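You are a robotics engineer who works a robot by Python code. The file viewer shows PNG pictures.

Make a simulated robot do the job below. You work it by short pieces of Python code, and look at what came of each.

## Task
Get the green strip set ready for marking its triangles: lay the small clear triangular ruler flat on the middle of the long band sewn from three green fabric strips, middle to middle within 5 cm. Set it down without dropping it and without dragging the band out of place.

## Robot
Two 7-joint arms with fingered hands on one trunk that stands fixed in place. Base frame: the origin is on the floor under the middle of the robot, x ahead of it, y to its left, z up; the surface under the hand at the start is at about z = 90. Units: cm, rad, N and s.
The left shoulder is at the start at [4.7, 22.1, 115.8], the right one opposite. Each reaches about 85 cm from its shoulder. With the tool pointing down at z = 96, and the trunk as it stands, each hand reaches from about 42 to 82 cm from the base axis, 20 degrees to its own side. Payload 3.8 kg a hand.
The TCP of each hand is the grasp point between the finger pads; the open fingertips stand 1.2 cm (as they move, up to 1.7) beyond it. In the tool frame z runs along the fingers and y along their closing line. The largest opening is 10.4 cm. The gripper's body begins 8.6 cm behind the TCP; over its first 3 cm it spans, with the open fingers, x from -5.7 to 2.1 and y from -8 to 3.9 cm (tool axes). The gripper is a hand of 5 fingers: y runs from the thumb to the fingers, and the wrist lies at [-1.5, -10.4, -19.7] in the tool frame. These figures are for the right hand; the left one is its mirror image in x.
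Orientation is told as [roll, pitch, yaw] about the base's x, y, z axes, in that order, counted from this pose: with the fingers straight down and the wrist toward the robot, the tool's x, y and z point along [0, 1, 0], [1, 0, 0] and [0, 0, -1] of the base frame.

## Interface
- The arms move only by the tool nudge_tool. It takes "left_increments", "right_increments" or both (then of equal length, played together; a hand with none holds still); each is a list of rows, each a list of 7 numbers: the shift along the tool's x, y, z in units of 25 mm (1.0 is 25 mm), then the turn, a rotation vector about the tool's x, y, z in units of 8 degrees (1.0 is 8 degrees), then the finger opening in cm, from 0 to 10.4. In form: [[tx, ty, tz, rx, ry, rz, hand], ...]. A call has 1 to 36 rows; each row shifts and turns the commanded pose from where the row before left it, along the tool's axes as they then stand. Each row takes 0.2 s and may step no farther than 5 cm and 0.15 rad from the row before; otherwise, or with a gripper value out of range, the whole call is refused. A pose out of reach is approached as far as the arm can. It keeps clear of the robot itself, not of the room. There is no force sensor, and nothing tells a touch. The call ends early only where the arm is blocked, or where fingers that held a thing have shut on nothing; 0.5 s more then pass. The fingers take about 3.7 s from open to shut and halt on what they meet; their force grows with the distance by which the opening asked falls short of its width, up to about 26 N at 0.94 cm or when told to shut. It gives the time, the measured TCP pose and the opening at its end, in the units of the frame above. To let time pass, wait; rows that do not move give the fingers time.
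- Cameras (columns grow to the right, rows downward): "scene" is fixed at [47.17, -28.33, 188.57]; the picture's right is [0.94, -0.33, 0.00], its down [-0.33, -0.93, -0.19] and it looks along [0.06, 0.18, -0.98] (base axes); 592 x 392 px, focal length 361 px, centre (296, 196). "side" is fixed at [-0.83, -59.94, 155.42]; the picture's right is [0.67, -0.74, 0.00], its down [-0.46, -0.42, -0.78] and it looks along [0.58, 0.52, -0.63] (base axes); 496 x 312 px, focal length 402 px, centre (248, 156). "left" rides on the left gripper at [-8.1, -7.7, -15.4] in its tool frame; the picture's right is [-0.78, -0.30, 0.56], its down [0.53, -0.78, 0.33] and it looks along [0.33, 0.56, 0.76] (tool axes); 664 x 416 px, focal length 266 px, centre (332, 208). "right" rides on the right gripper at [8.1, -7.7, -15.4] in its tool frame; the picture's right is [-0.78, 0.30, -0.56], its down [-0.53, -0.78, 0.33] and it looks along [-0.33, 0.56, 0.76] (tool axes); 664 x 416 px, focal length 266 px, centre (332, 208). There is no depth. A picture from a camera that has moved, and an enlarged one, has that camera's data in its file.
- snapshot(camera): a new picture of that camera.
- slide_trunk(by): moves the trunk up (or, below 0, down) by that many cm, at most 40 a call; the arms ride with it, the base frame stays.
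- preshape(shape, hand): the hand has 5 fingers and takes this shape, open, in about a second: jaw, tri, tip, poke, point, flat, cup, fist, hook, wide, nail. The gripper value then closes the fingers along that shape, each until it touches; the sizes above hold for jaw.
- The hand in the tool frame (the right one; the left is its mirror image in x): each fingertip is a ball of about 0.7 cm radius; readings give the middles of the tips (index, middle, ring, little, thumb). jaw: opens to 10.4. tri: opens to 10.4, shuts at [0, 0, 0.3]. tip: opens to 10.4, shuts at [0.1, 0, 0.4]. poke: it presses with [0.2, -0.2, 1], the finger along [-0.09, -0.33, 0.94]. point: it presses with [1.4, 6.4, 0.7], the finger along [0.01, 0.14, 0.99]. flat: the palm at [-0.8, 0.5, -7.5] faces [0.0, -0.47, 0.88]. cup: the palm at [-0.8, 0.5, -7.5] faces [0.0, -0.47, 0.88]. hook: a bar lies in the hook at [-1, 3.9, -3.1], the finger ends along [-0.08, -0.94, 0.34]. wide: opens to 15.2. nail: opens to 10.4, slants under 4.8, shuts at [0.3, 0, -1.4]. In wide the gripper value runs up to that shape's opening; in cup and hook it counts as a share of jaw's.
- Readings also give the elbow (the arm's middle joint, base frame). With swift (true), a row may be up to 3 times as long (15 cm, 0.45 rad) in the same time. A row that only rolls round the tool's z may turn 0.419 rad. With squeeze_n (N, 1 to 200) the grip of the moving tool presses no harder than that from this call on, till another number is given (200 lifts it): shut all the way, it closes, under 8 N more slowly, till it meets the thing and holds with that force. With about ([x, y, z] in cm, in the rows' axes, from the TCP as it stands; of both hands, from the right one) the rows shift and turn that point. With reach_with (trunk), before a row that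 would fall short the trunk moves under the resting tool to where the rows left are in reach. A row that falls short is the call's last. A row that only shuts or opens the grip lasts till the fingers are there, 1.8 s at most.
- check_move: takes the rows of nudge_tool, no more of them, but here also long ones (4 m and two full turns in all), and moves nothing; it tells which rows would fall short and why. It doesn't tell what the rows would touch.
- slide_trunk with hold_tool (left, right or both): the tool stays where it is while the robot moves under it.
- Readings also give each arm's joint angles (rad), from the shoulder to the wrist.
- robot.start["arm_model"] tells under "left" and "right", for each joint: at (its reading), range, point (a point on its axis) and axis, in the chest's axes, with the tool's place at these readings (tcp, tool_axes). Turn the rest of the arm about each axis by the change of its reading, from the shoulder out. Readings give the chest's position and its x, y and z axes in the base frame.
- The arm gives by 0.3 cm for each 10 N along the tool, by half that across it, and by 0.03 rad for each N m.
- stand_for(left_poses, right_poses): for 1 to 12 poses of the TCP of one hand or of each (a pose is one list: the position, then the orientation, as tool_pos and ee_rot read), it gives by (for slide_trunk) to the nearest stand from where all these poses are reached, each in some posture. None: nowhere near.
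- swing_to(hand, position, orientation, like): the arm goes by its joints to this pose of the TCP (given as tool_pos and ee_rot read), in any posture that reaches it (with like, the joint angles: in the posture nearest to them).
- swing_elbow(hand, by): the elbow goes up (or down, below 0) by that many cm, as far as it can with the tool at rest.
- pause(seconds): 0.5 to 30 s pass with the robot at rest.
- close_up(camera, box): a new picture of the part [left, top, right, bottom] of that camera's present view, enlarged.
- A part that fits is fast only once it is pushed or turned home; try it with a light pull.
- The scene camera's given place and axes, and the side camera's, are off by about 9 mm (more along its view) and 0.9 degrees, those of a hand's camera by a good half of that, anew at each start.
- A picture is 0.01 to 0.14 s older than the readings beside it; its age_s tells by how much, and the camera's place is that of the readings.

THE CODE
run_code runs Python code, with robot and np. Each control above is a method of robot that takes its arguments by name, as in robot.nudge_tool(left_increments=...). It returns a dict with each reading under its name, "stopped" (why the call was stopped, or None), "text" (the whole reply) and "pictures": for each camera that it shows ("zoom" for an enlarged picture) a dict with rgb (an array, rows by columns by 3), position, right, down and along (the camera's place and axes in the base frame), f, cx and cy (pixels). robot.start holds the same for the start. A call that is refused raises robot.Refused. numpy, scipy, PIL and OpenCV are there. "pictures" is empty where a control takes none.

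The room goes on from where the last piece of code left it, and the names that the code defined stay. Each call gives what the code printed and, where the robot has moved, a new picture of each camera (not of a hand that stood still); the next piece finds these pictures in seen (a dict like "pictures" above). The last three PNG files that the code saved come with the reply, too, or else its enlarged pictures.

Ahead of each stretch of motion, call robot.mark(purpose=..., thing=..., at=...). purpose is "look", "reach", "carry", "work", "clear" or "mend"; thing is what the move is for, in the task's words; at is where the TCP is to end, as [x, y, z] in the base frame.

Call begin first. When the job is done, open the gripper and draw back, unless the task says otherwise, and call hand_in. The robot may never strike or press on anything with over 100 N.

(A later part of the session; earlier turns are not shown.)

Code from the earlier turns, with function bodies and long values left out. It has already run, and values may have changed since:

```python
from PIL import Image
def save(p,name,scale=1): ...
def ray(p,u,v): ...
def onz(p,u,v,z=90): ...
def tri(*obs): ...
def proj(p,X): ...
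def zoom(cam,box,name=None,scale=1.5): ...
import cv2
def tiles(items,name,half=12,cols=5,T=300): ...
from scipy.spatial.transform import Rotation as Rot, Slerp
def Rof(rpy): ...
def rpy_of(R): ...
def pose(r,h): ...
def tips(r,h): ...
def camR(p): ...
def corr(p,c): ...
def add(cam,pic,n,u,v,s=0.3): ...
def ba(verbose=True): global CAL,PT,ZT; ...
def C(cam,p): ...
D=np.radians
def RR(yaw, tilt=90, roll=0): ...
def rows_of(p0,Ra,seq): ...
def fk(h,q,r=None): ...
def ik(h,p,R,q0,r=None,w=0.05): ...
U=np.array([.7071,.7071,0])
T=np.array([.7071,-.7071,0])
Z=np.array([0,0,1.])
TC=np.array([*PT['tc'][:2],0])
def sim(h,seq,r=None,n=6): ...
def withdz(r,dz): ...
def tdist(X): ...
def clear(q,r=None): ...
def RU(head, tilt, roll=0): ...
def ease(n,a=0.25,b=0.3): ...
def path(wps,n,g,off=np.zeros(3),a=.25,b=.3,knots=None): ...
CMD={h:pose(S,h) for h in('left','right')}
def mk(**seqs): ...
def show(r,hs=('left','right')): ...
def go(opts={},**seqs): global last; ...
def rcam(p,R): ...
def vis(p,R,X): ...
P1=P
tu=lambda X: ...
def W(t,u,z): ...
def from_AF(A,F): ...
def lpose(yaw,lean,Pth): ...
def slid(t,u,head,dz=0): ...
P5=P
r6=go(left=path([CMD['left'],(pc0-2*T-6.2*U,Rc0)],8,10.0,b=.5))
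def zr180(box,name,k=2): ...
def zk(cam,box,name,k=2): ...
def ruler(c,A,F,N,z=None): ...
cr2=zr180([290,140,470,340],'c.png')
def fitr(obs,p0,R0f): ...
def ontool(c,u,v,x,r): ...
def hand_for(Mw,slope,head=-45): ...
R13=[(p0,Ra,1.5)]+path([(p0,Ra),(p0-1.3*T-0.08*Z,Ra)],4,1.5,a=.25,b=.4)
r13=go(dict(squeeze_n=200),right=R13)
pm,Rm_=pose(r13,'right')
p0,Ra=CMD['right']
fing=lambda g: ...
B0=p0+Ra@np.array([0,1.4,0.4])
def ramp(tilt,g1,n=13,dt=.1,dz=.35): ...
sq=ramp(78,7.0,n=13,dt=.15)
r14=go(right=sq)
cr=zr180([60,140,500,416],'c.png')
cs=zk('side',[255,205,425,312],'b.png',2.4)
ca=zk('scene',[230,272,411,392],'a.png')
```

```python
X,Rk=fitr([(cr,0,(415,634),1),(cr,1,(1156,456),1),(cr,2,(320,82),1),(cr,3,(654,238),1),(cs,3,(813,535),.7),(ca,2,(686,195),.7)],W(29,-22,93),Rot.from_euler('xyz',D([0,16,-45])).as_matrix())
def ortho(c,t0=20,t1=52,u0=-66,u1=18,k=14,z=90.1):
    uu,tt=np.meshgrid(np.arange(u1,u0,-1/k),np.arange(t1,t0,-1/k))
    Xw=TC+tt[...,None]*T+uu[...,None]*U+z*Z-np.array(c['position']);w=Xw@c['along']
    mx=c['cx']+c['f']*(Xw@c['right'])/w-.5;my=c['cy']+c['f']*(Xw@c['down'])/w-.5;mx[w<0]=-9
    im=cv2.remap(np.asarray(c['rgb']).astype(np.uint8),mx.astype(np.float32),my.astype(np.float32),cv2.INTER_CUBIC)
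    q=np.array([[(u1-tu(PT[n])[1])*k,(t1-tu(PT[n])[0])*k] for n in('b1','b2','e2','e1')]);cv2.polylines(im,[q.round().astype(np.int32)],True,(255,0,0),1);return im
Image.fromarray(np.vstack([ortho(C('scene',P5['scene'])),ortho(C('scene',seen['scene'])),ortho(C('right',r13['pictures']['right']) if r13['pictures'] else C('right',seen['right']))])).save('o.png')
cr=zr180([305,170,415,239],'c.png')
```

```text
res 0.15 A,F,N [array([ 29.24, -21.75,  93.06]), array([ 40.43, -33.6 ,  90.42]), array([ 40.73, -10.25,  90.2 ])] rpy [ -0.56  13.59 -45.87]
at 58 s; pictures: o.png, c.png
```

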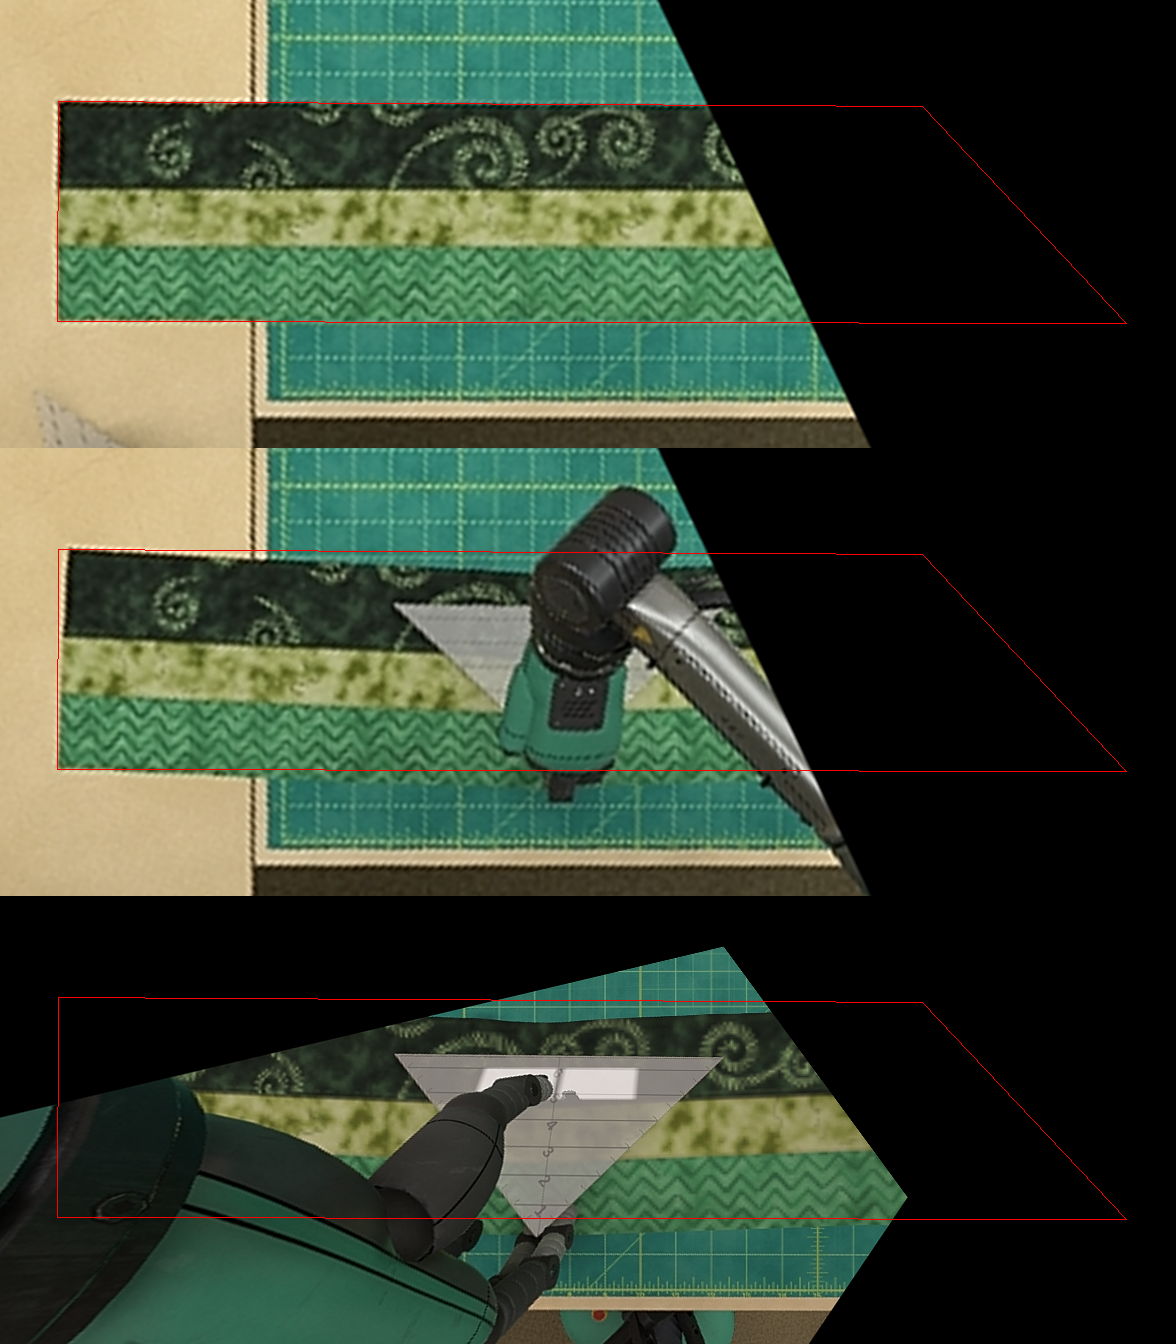

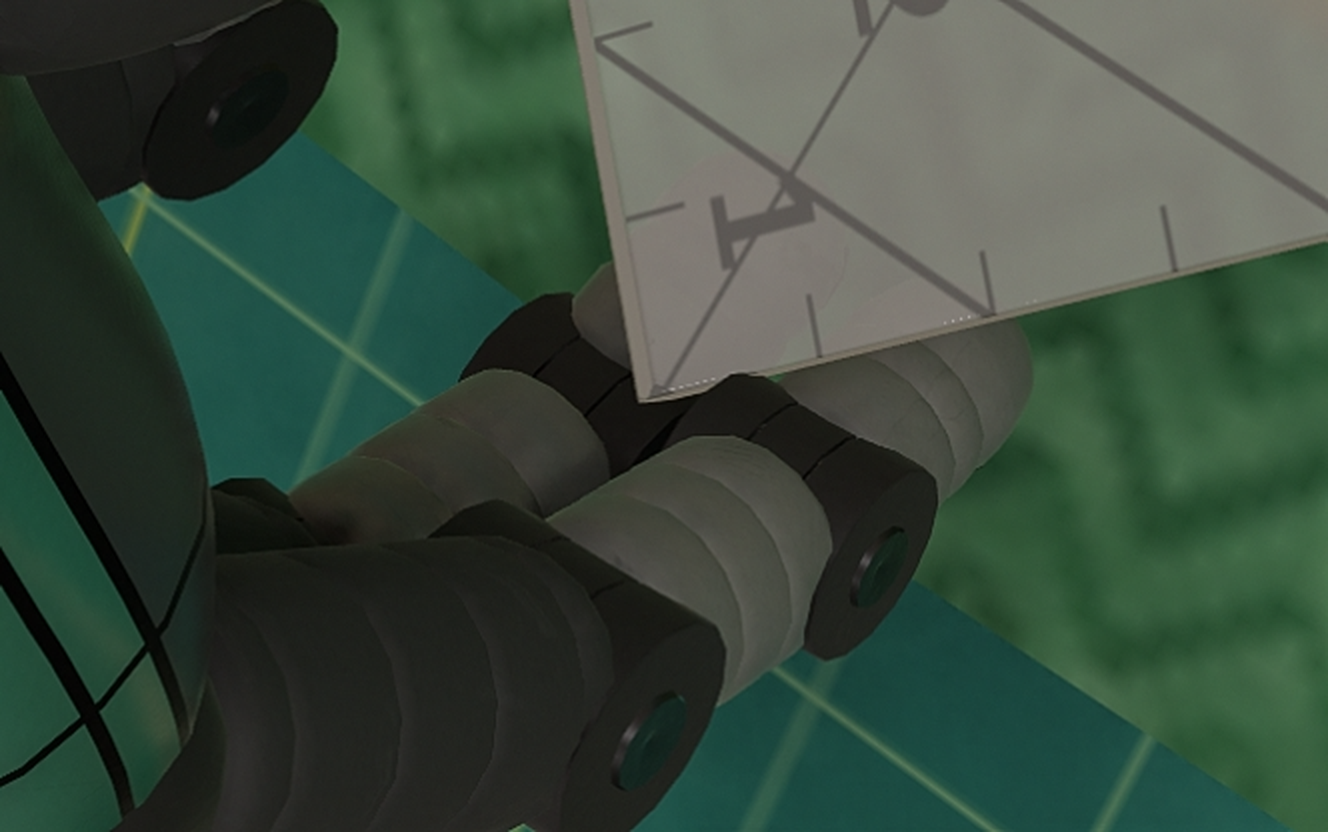

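```python
p0,Ra=CMD['right']
robot.mark(purpose='carry',thing='small clear triangular ruler',at=[float(v) for v in p0-2*T])
r15=go(right=path([(p0,Ra),(p0-2.0*T,Ra)],7,7.0,a=.25,b=.3));print([tu(x) for x in tips(r15,'right')[[0,1,4]]])
cr=zr180([60,140,500,416],'c.png');cs=zk('side',[255,205,425,312],'b.png',2.4);ca=zk('scene',[230,272,411,392],'a.png')
```

```text
right 7 max step 0.39 cm 0.000 rad
t 59.8 stopped None chest [-2.42, -0.01, 130.46]
right [ 39.96 -41.81  93.06] err [ 0.08 -0.03 -0.05] rot err [ 0.14 -0.1   0.14] gap 7.23 
  q [0.529, 0.976, -0.492, 1.37, -1.747, 1.833, 0.92] elbow [12.17, -45.72, 116.67] 
  tips [[0.82, 4.17, 0.36], [-0.9, 4.2, 0.38], [-2.49, -0.62, -5.53], [-3.67, -0.79, -6.25], [0.04, -4.26, 0.33]]
[array([ 28.15, -22.85,  91.84]), array([ 28.12, -21.13,  91.82]), array([ 36.39, -22.05,  93.62])]
at 60 s; pictures: scene, right, side, c.png, b.png, a.png
```

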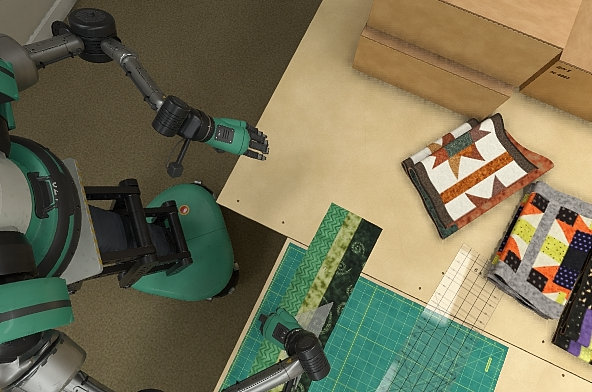

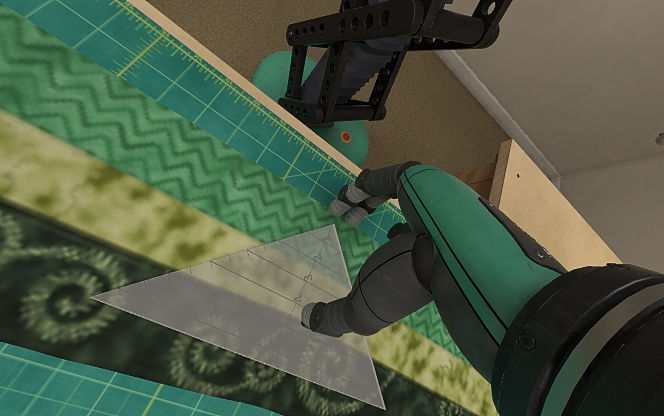

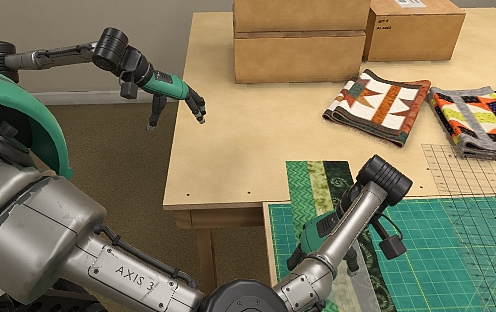

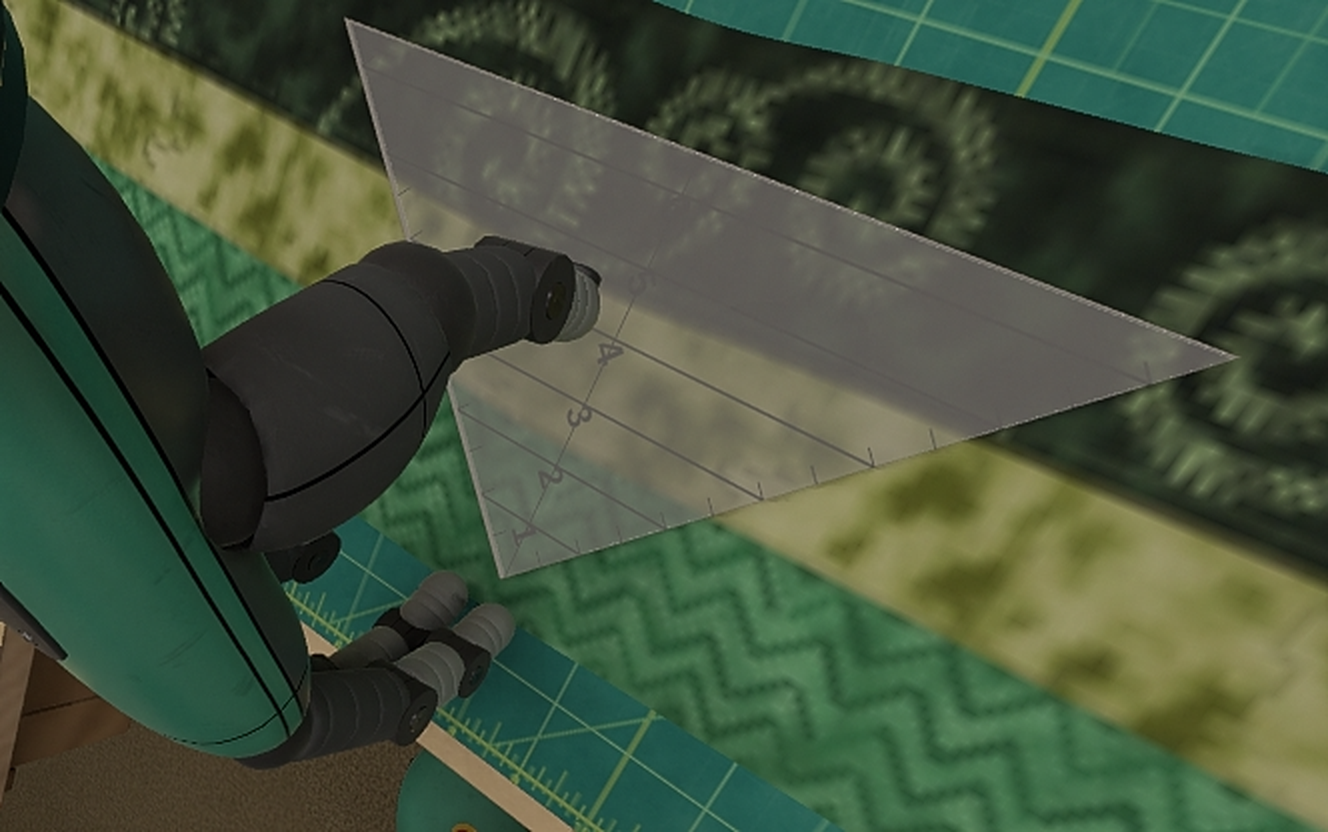

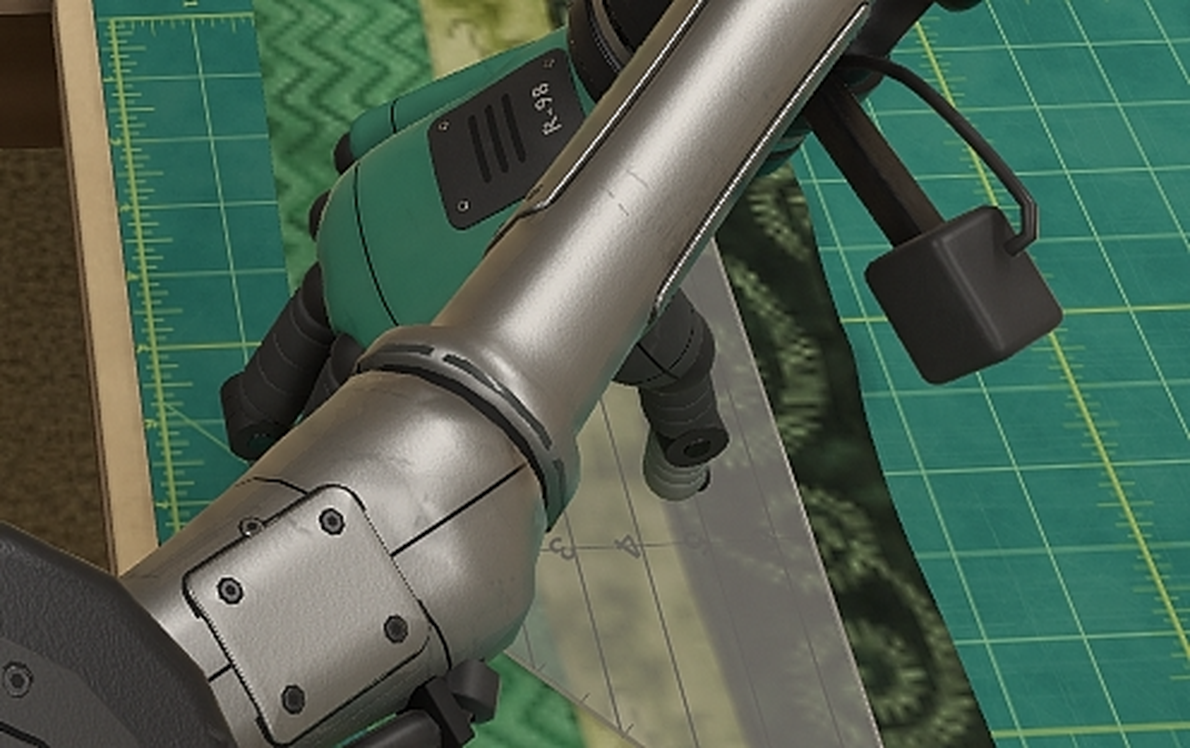

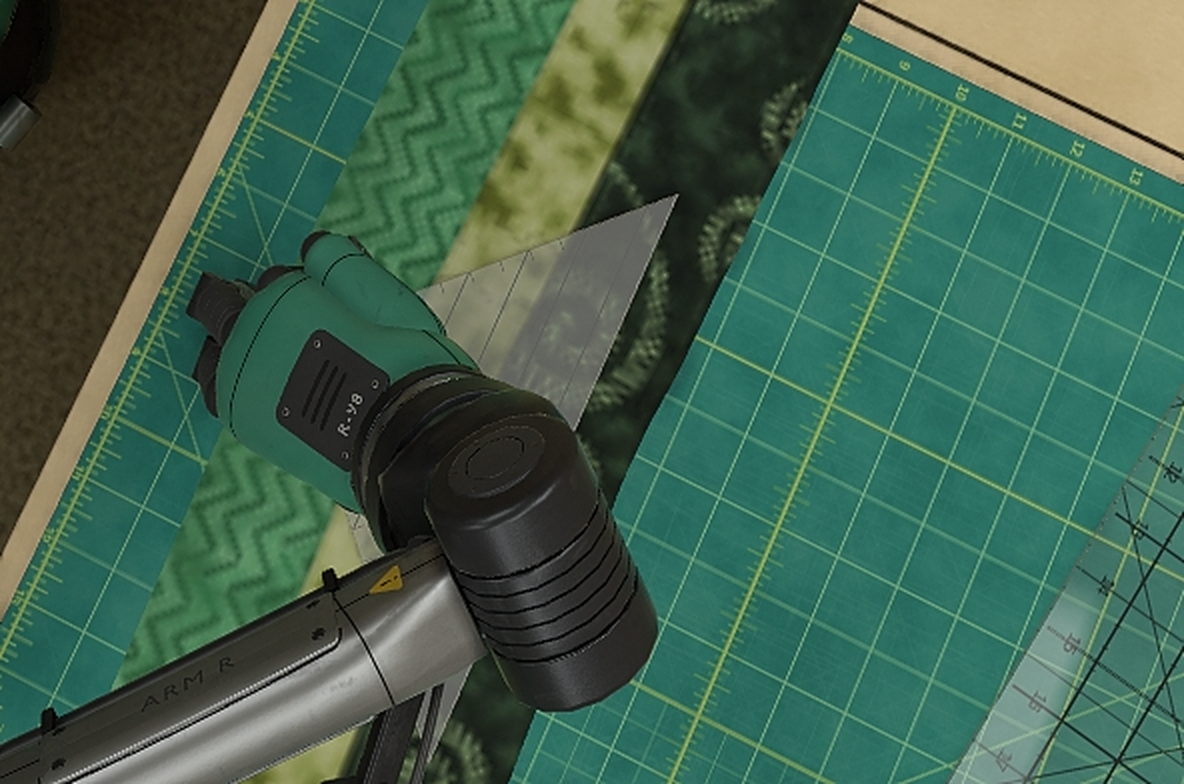

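```python
X,Rk=fitr([(cr,0,(501,578),1),(cr,1,(1242,357),1),(cr,2,(344,16),1),(cr,3,(701,155),1),(ca,2,(679,193),.7)],W(29,-22,90.4),Rot.from_euler('xyz',D([0,0,-45])).as_matrix())
Xf,cen,_=ruler(cr,(501,578),(1242,357),(344,16),90.4)
for nm,x in[('centroid',cen),('hyp mid',(Xf[1]+Xf[2])/2),('box',(Xf[0]+(Xf[1]+Xf[2])/2)/2)]:
    print(nm,tu(x),[round(float(np.linalg.norm(tu(x)[:2]-np.array(b_))),2) for b_ in[(36.0,-20.6),(36.2,-24.2)]])
Image.fromarray(np.vstack([ortho(C('scene',seen['scene'])),ortho(C('right',seen['right'])),ortho(C('right',P1['right']))])).save('o.png')
```

```text
res 0.09 A,F,N [array([ 28.91, -22.01,  90.35]), array([ 40.64, -33.62,  90.11]), array([ 40.52, -10.27,  90.26])] rpy [  0.36   0.78 -44.71]
A [ 28.93 -22.03  90.4 ] F [ 40.61 -33.63  90.4 ] N [ 40.51 -10.39  90.4 ] cen [ 36.68 -22.02  90.4 ] head -44.9 [16.46 16.42]
centroid [ 36.68 -22.02  90.4 ] [1.57, 2.24]
hyp mid [ 40.56 -22.01  90.4 ] [4.77, 4.88]
box [ 34.74 -22.02  90.4 ] [1.9, 2.62]
at 60 s; pictures: o.png
```

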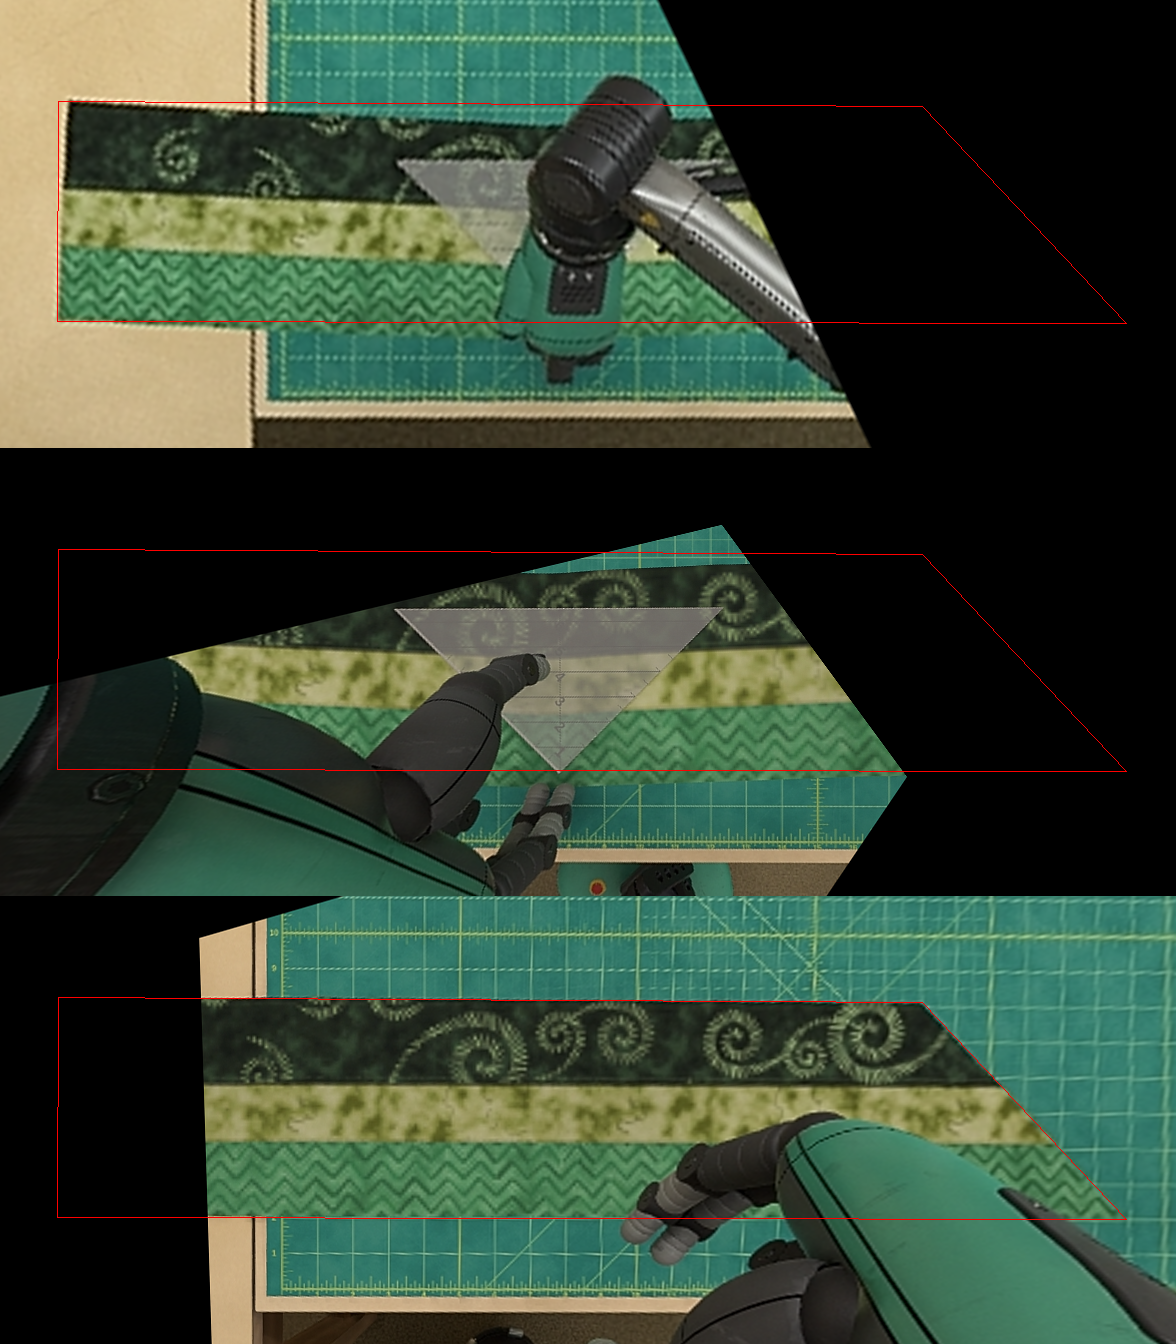

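```python
p0,Ra=CMD['right'];END=W(18,-22,106)
R16=path([(p0,Ra),(p0+3.5*Z-.7*T,Ra),(END,RU(-45,62))],11,[7,7,7]+[10.4]*8,a=.35,b=.4)
c=robot.check_move(**mk(right=R16))['text'].split('\n')[0];print(c)
if c.startswith('every'):
    robot.mark(purpose='clear',thing='small clear triangular ruler',at=[float(v) for v in END])
    r16=go(right=R16)
    ca=zk('scene',[230,272,411,392],'a.png');cs=zk('side',[245,150,496,312],'b.png',2.4)
    Image.fromarray(np.vstack([ortho(C('scene',r16['pictures'].get('scene') or robot.snapshot(camera='scene')['pictures']['scene'])),ortho(C('right',robot.snapshot(camera='right')['pictures']['right']))])).save('o.png')
```

```text
right 11 max step 3.10 cm 0.049 rad
every row is in reach
right 11 max step 3.10 cm 0.049 rad
t 62.5 stopped None chest [-2.5, -0.02, 130.35]
right [ 30.   -31.83 106.07] err [ 0.03 -0.04  0.07] rot err [-0.05  0.02  0.02] gap 9.78 
  q [0.393, 1.499, -0.421, 2.306, -1.496, 1.585, 1.55] elbow [5.11, -51.22, 128.19] 
  tips [[0.75, 5.38, 0.4], [-0.74, 5.74, 0.43], [-2.49, -0.62, -5.53], [-3.67, -0.79, -6.25], [0.12, -6.02, 0.18]]
at 65 s; pictures: scene, right, side, a.png, b.png, o.png
```

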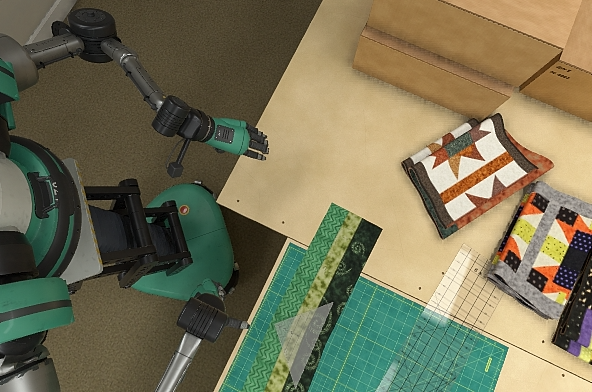

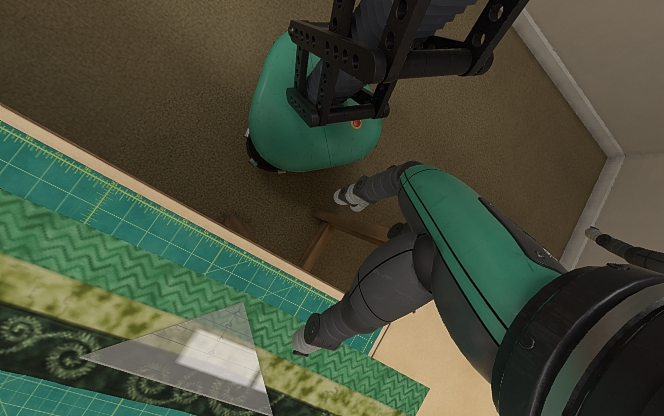

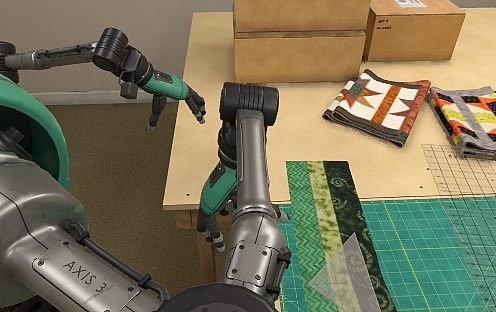

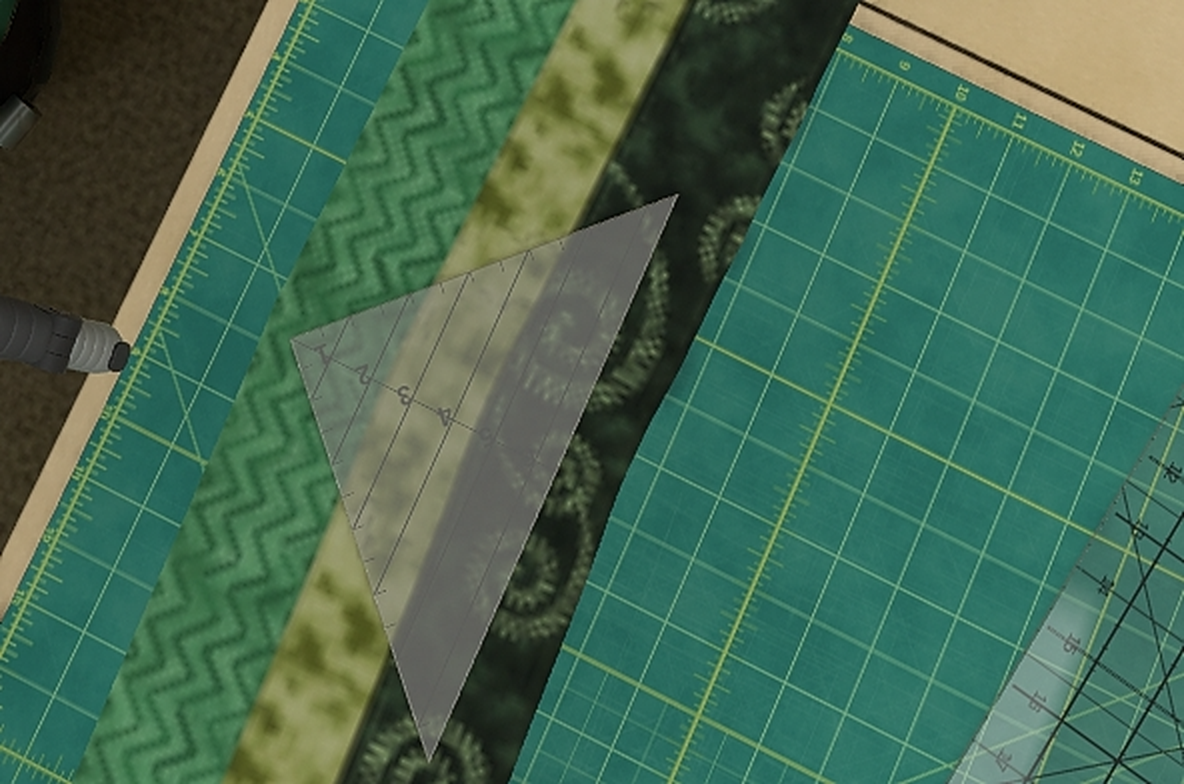

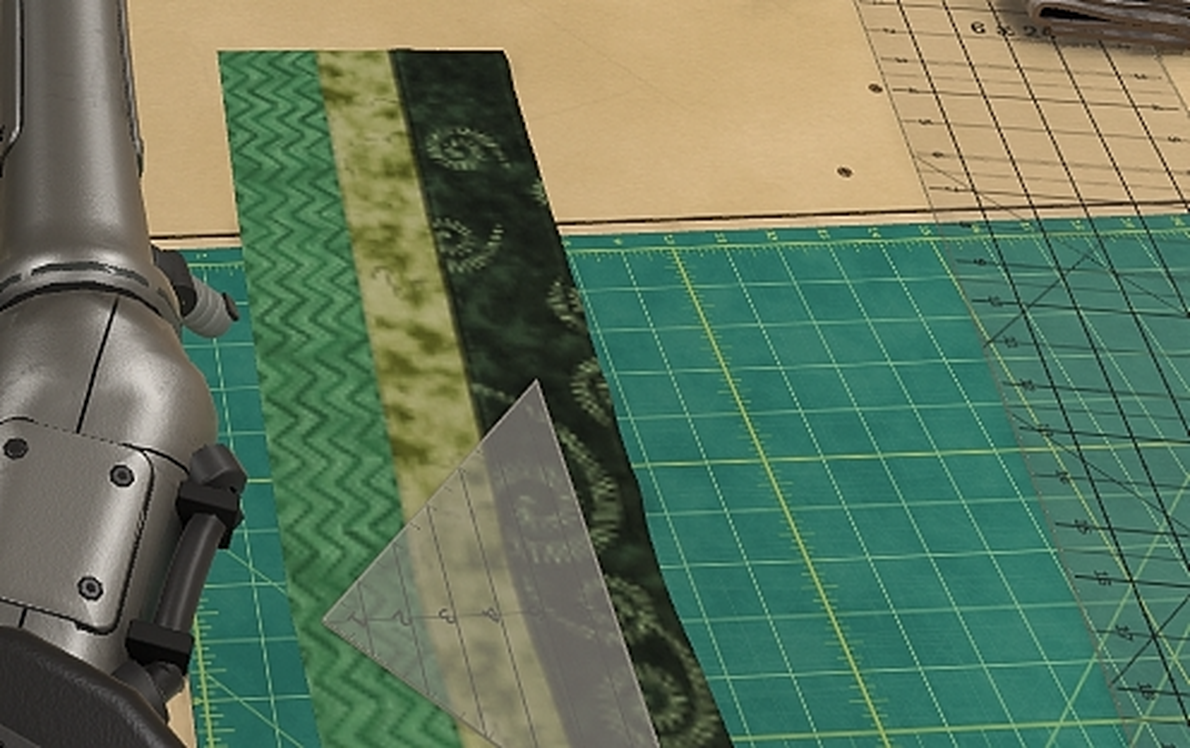

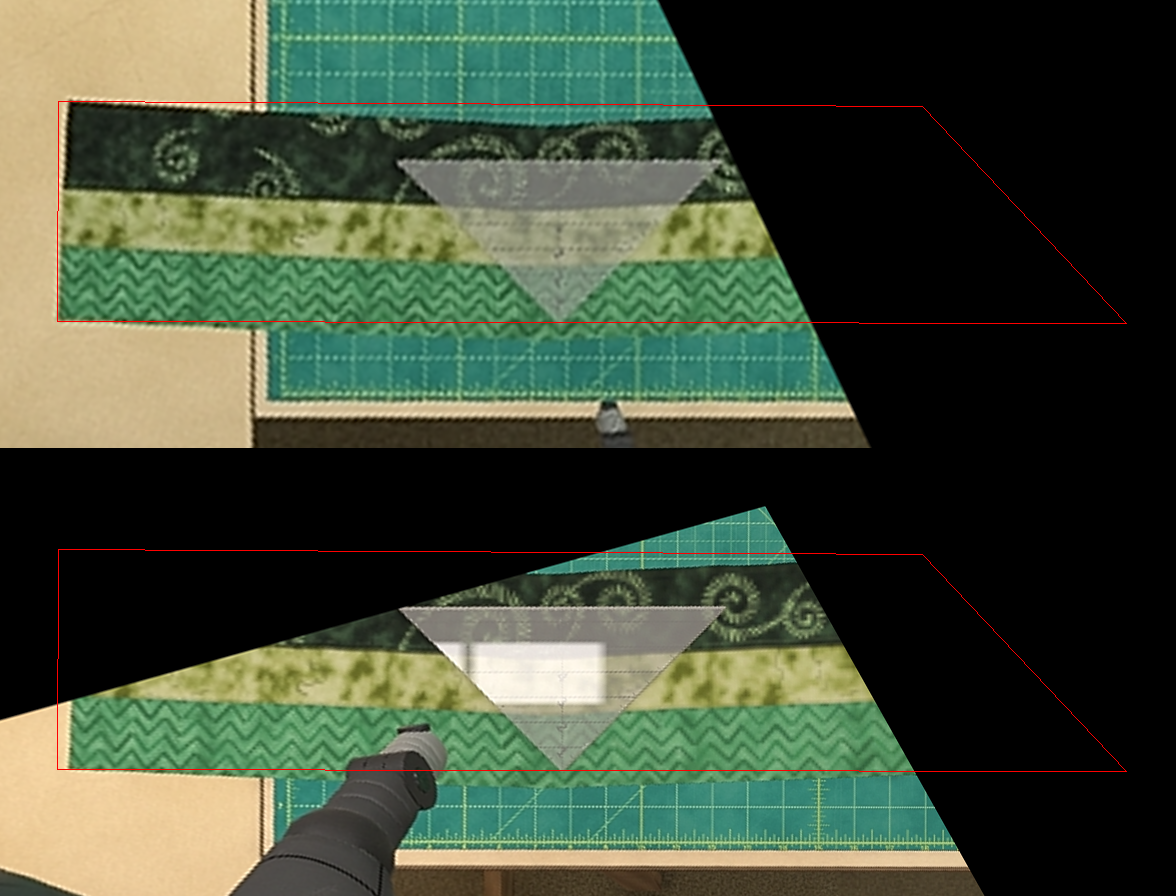

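Request:
hand_in()

```text
Handed in.
```

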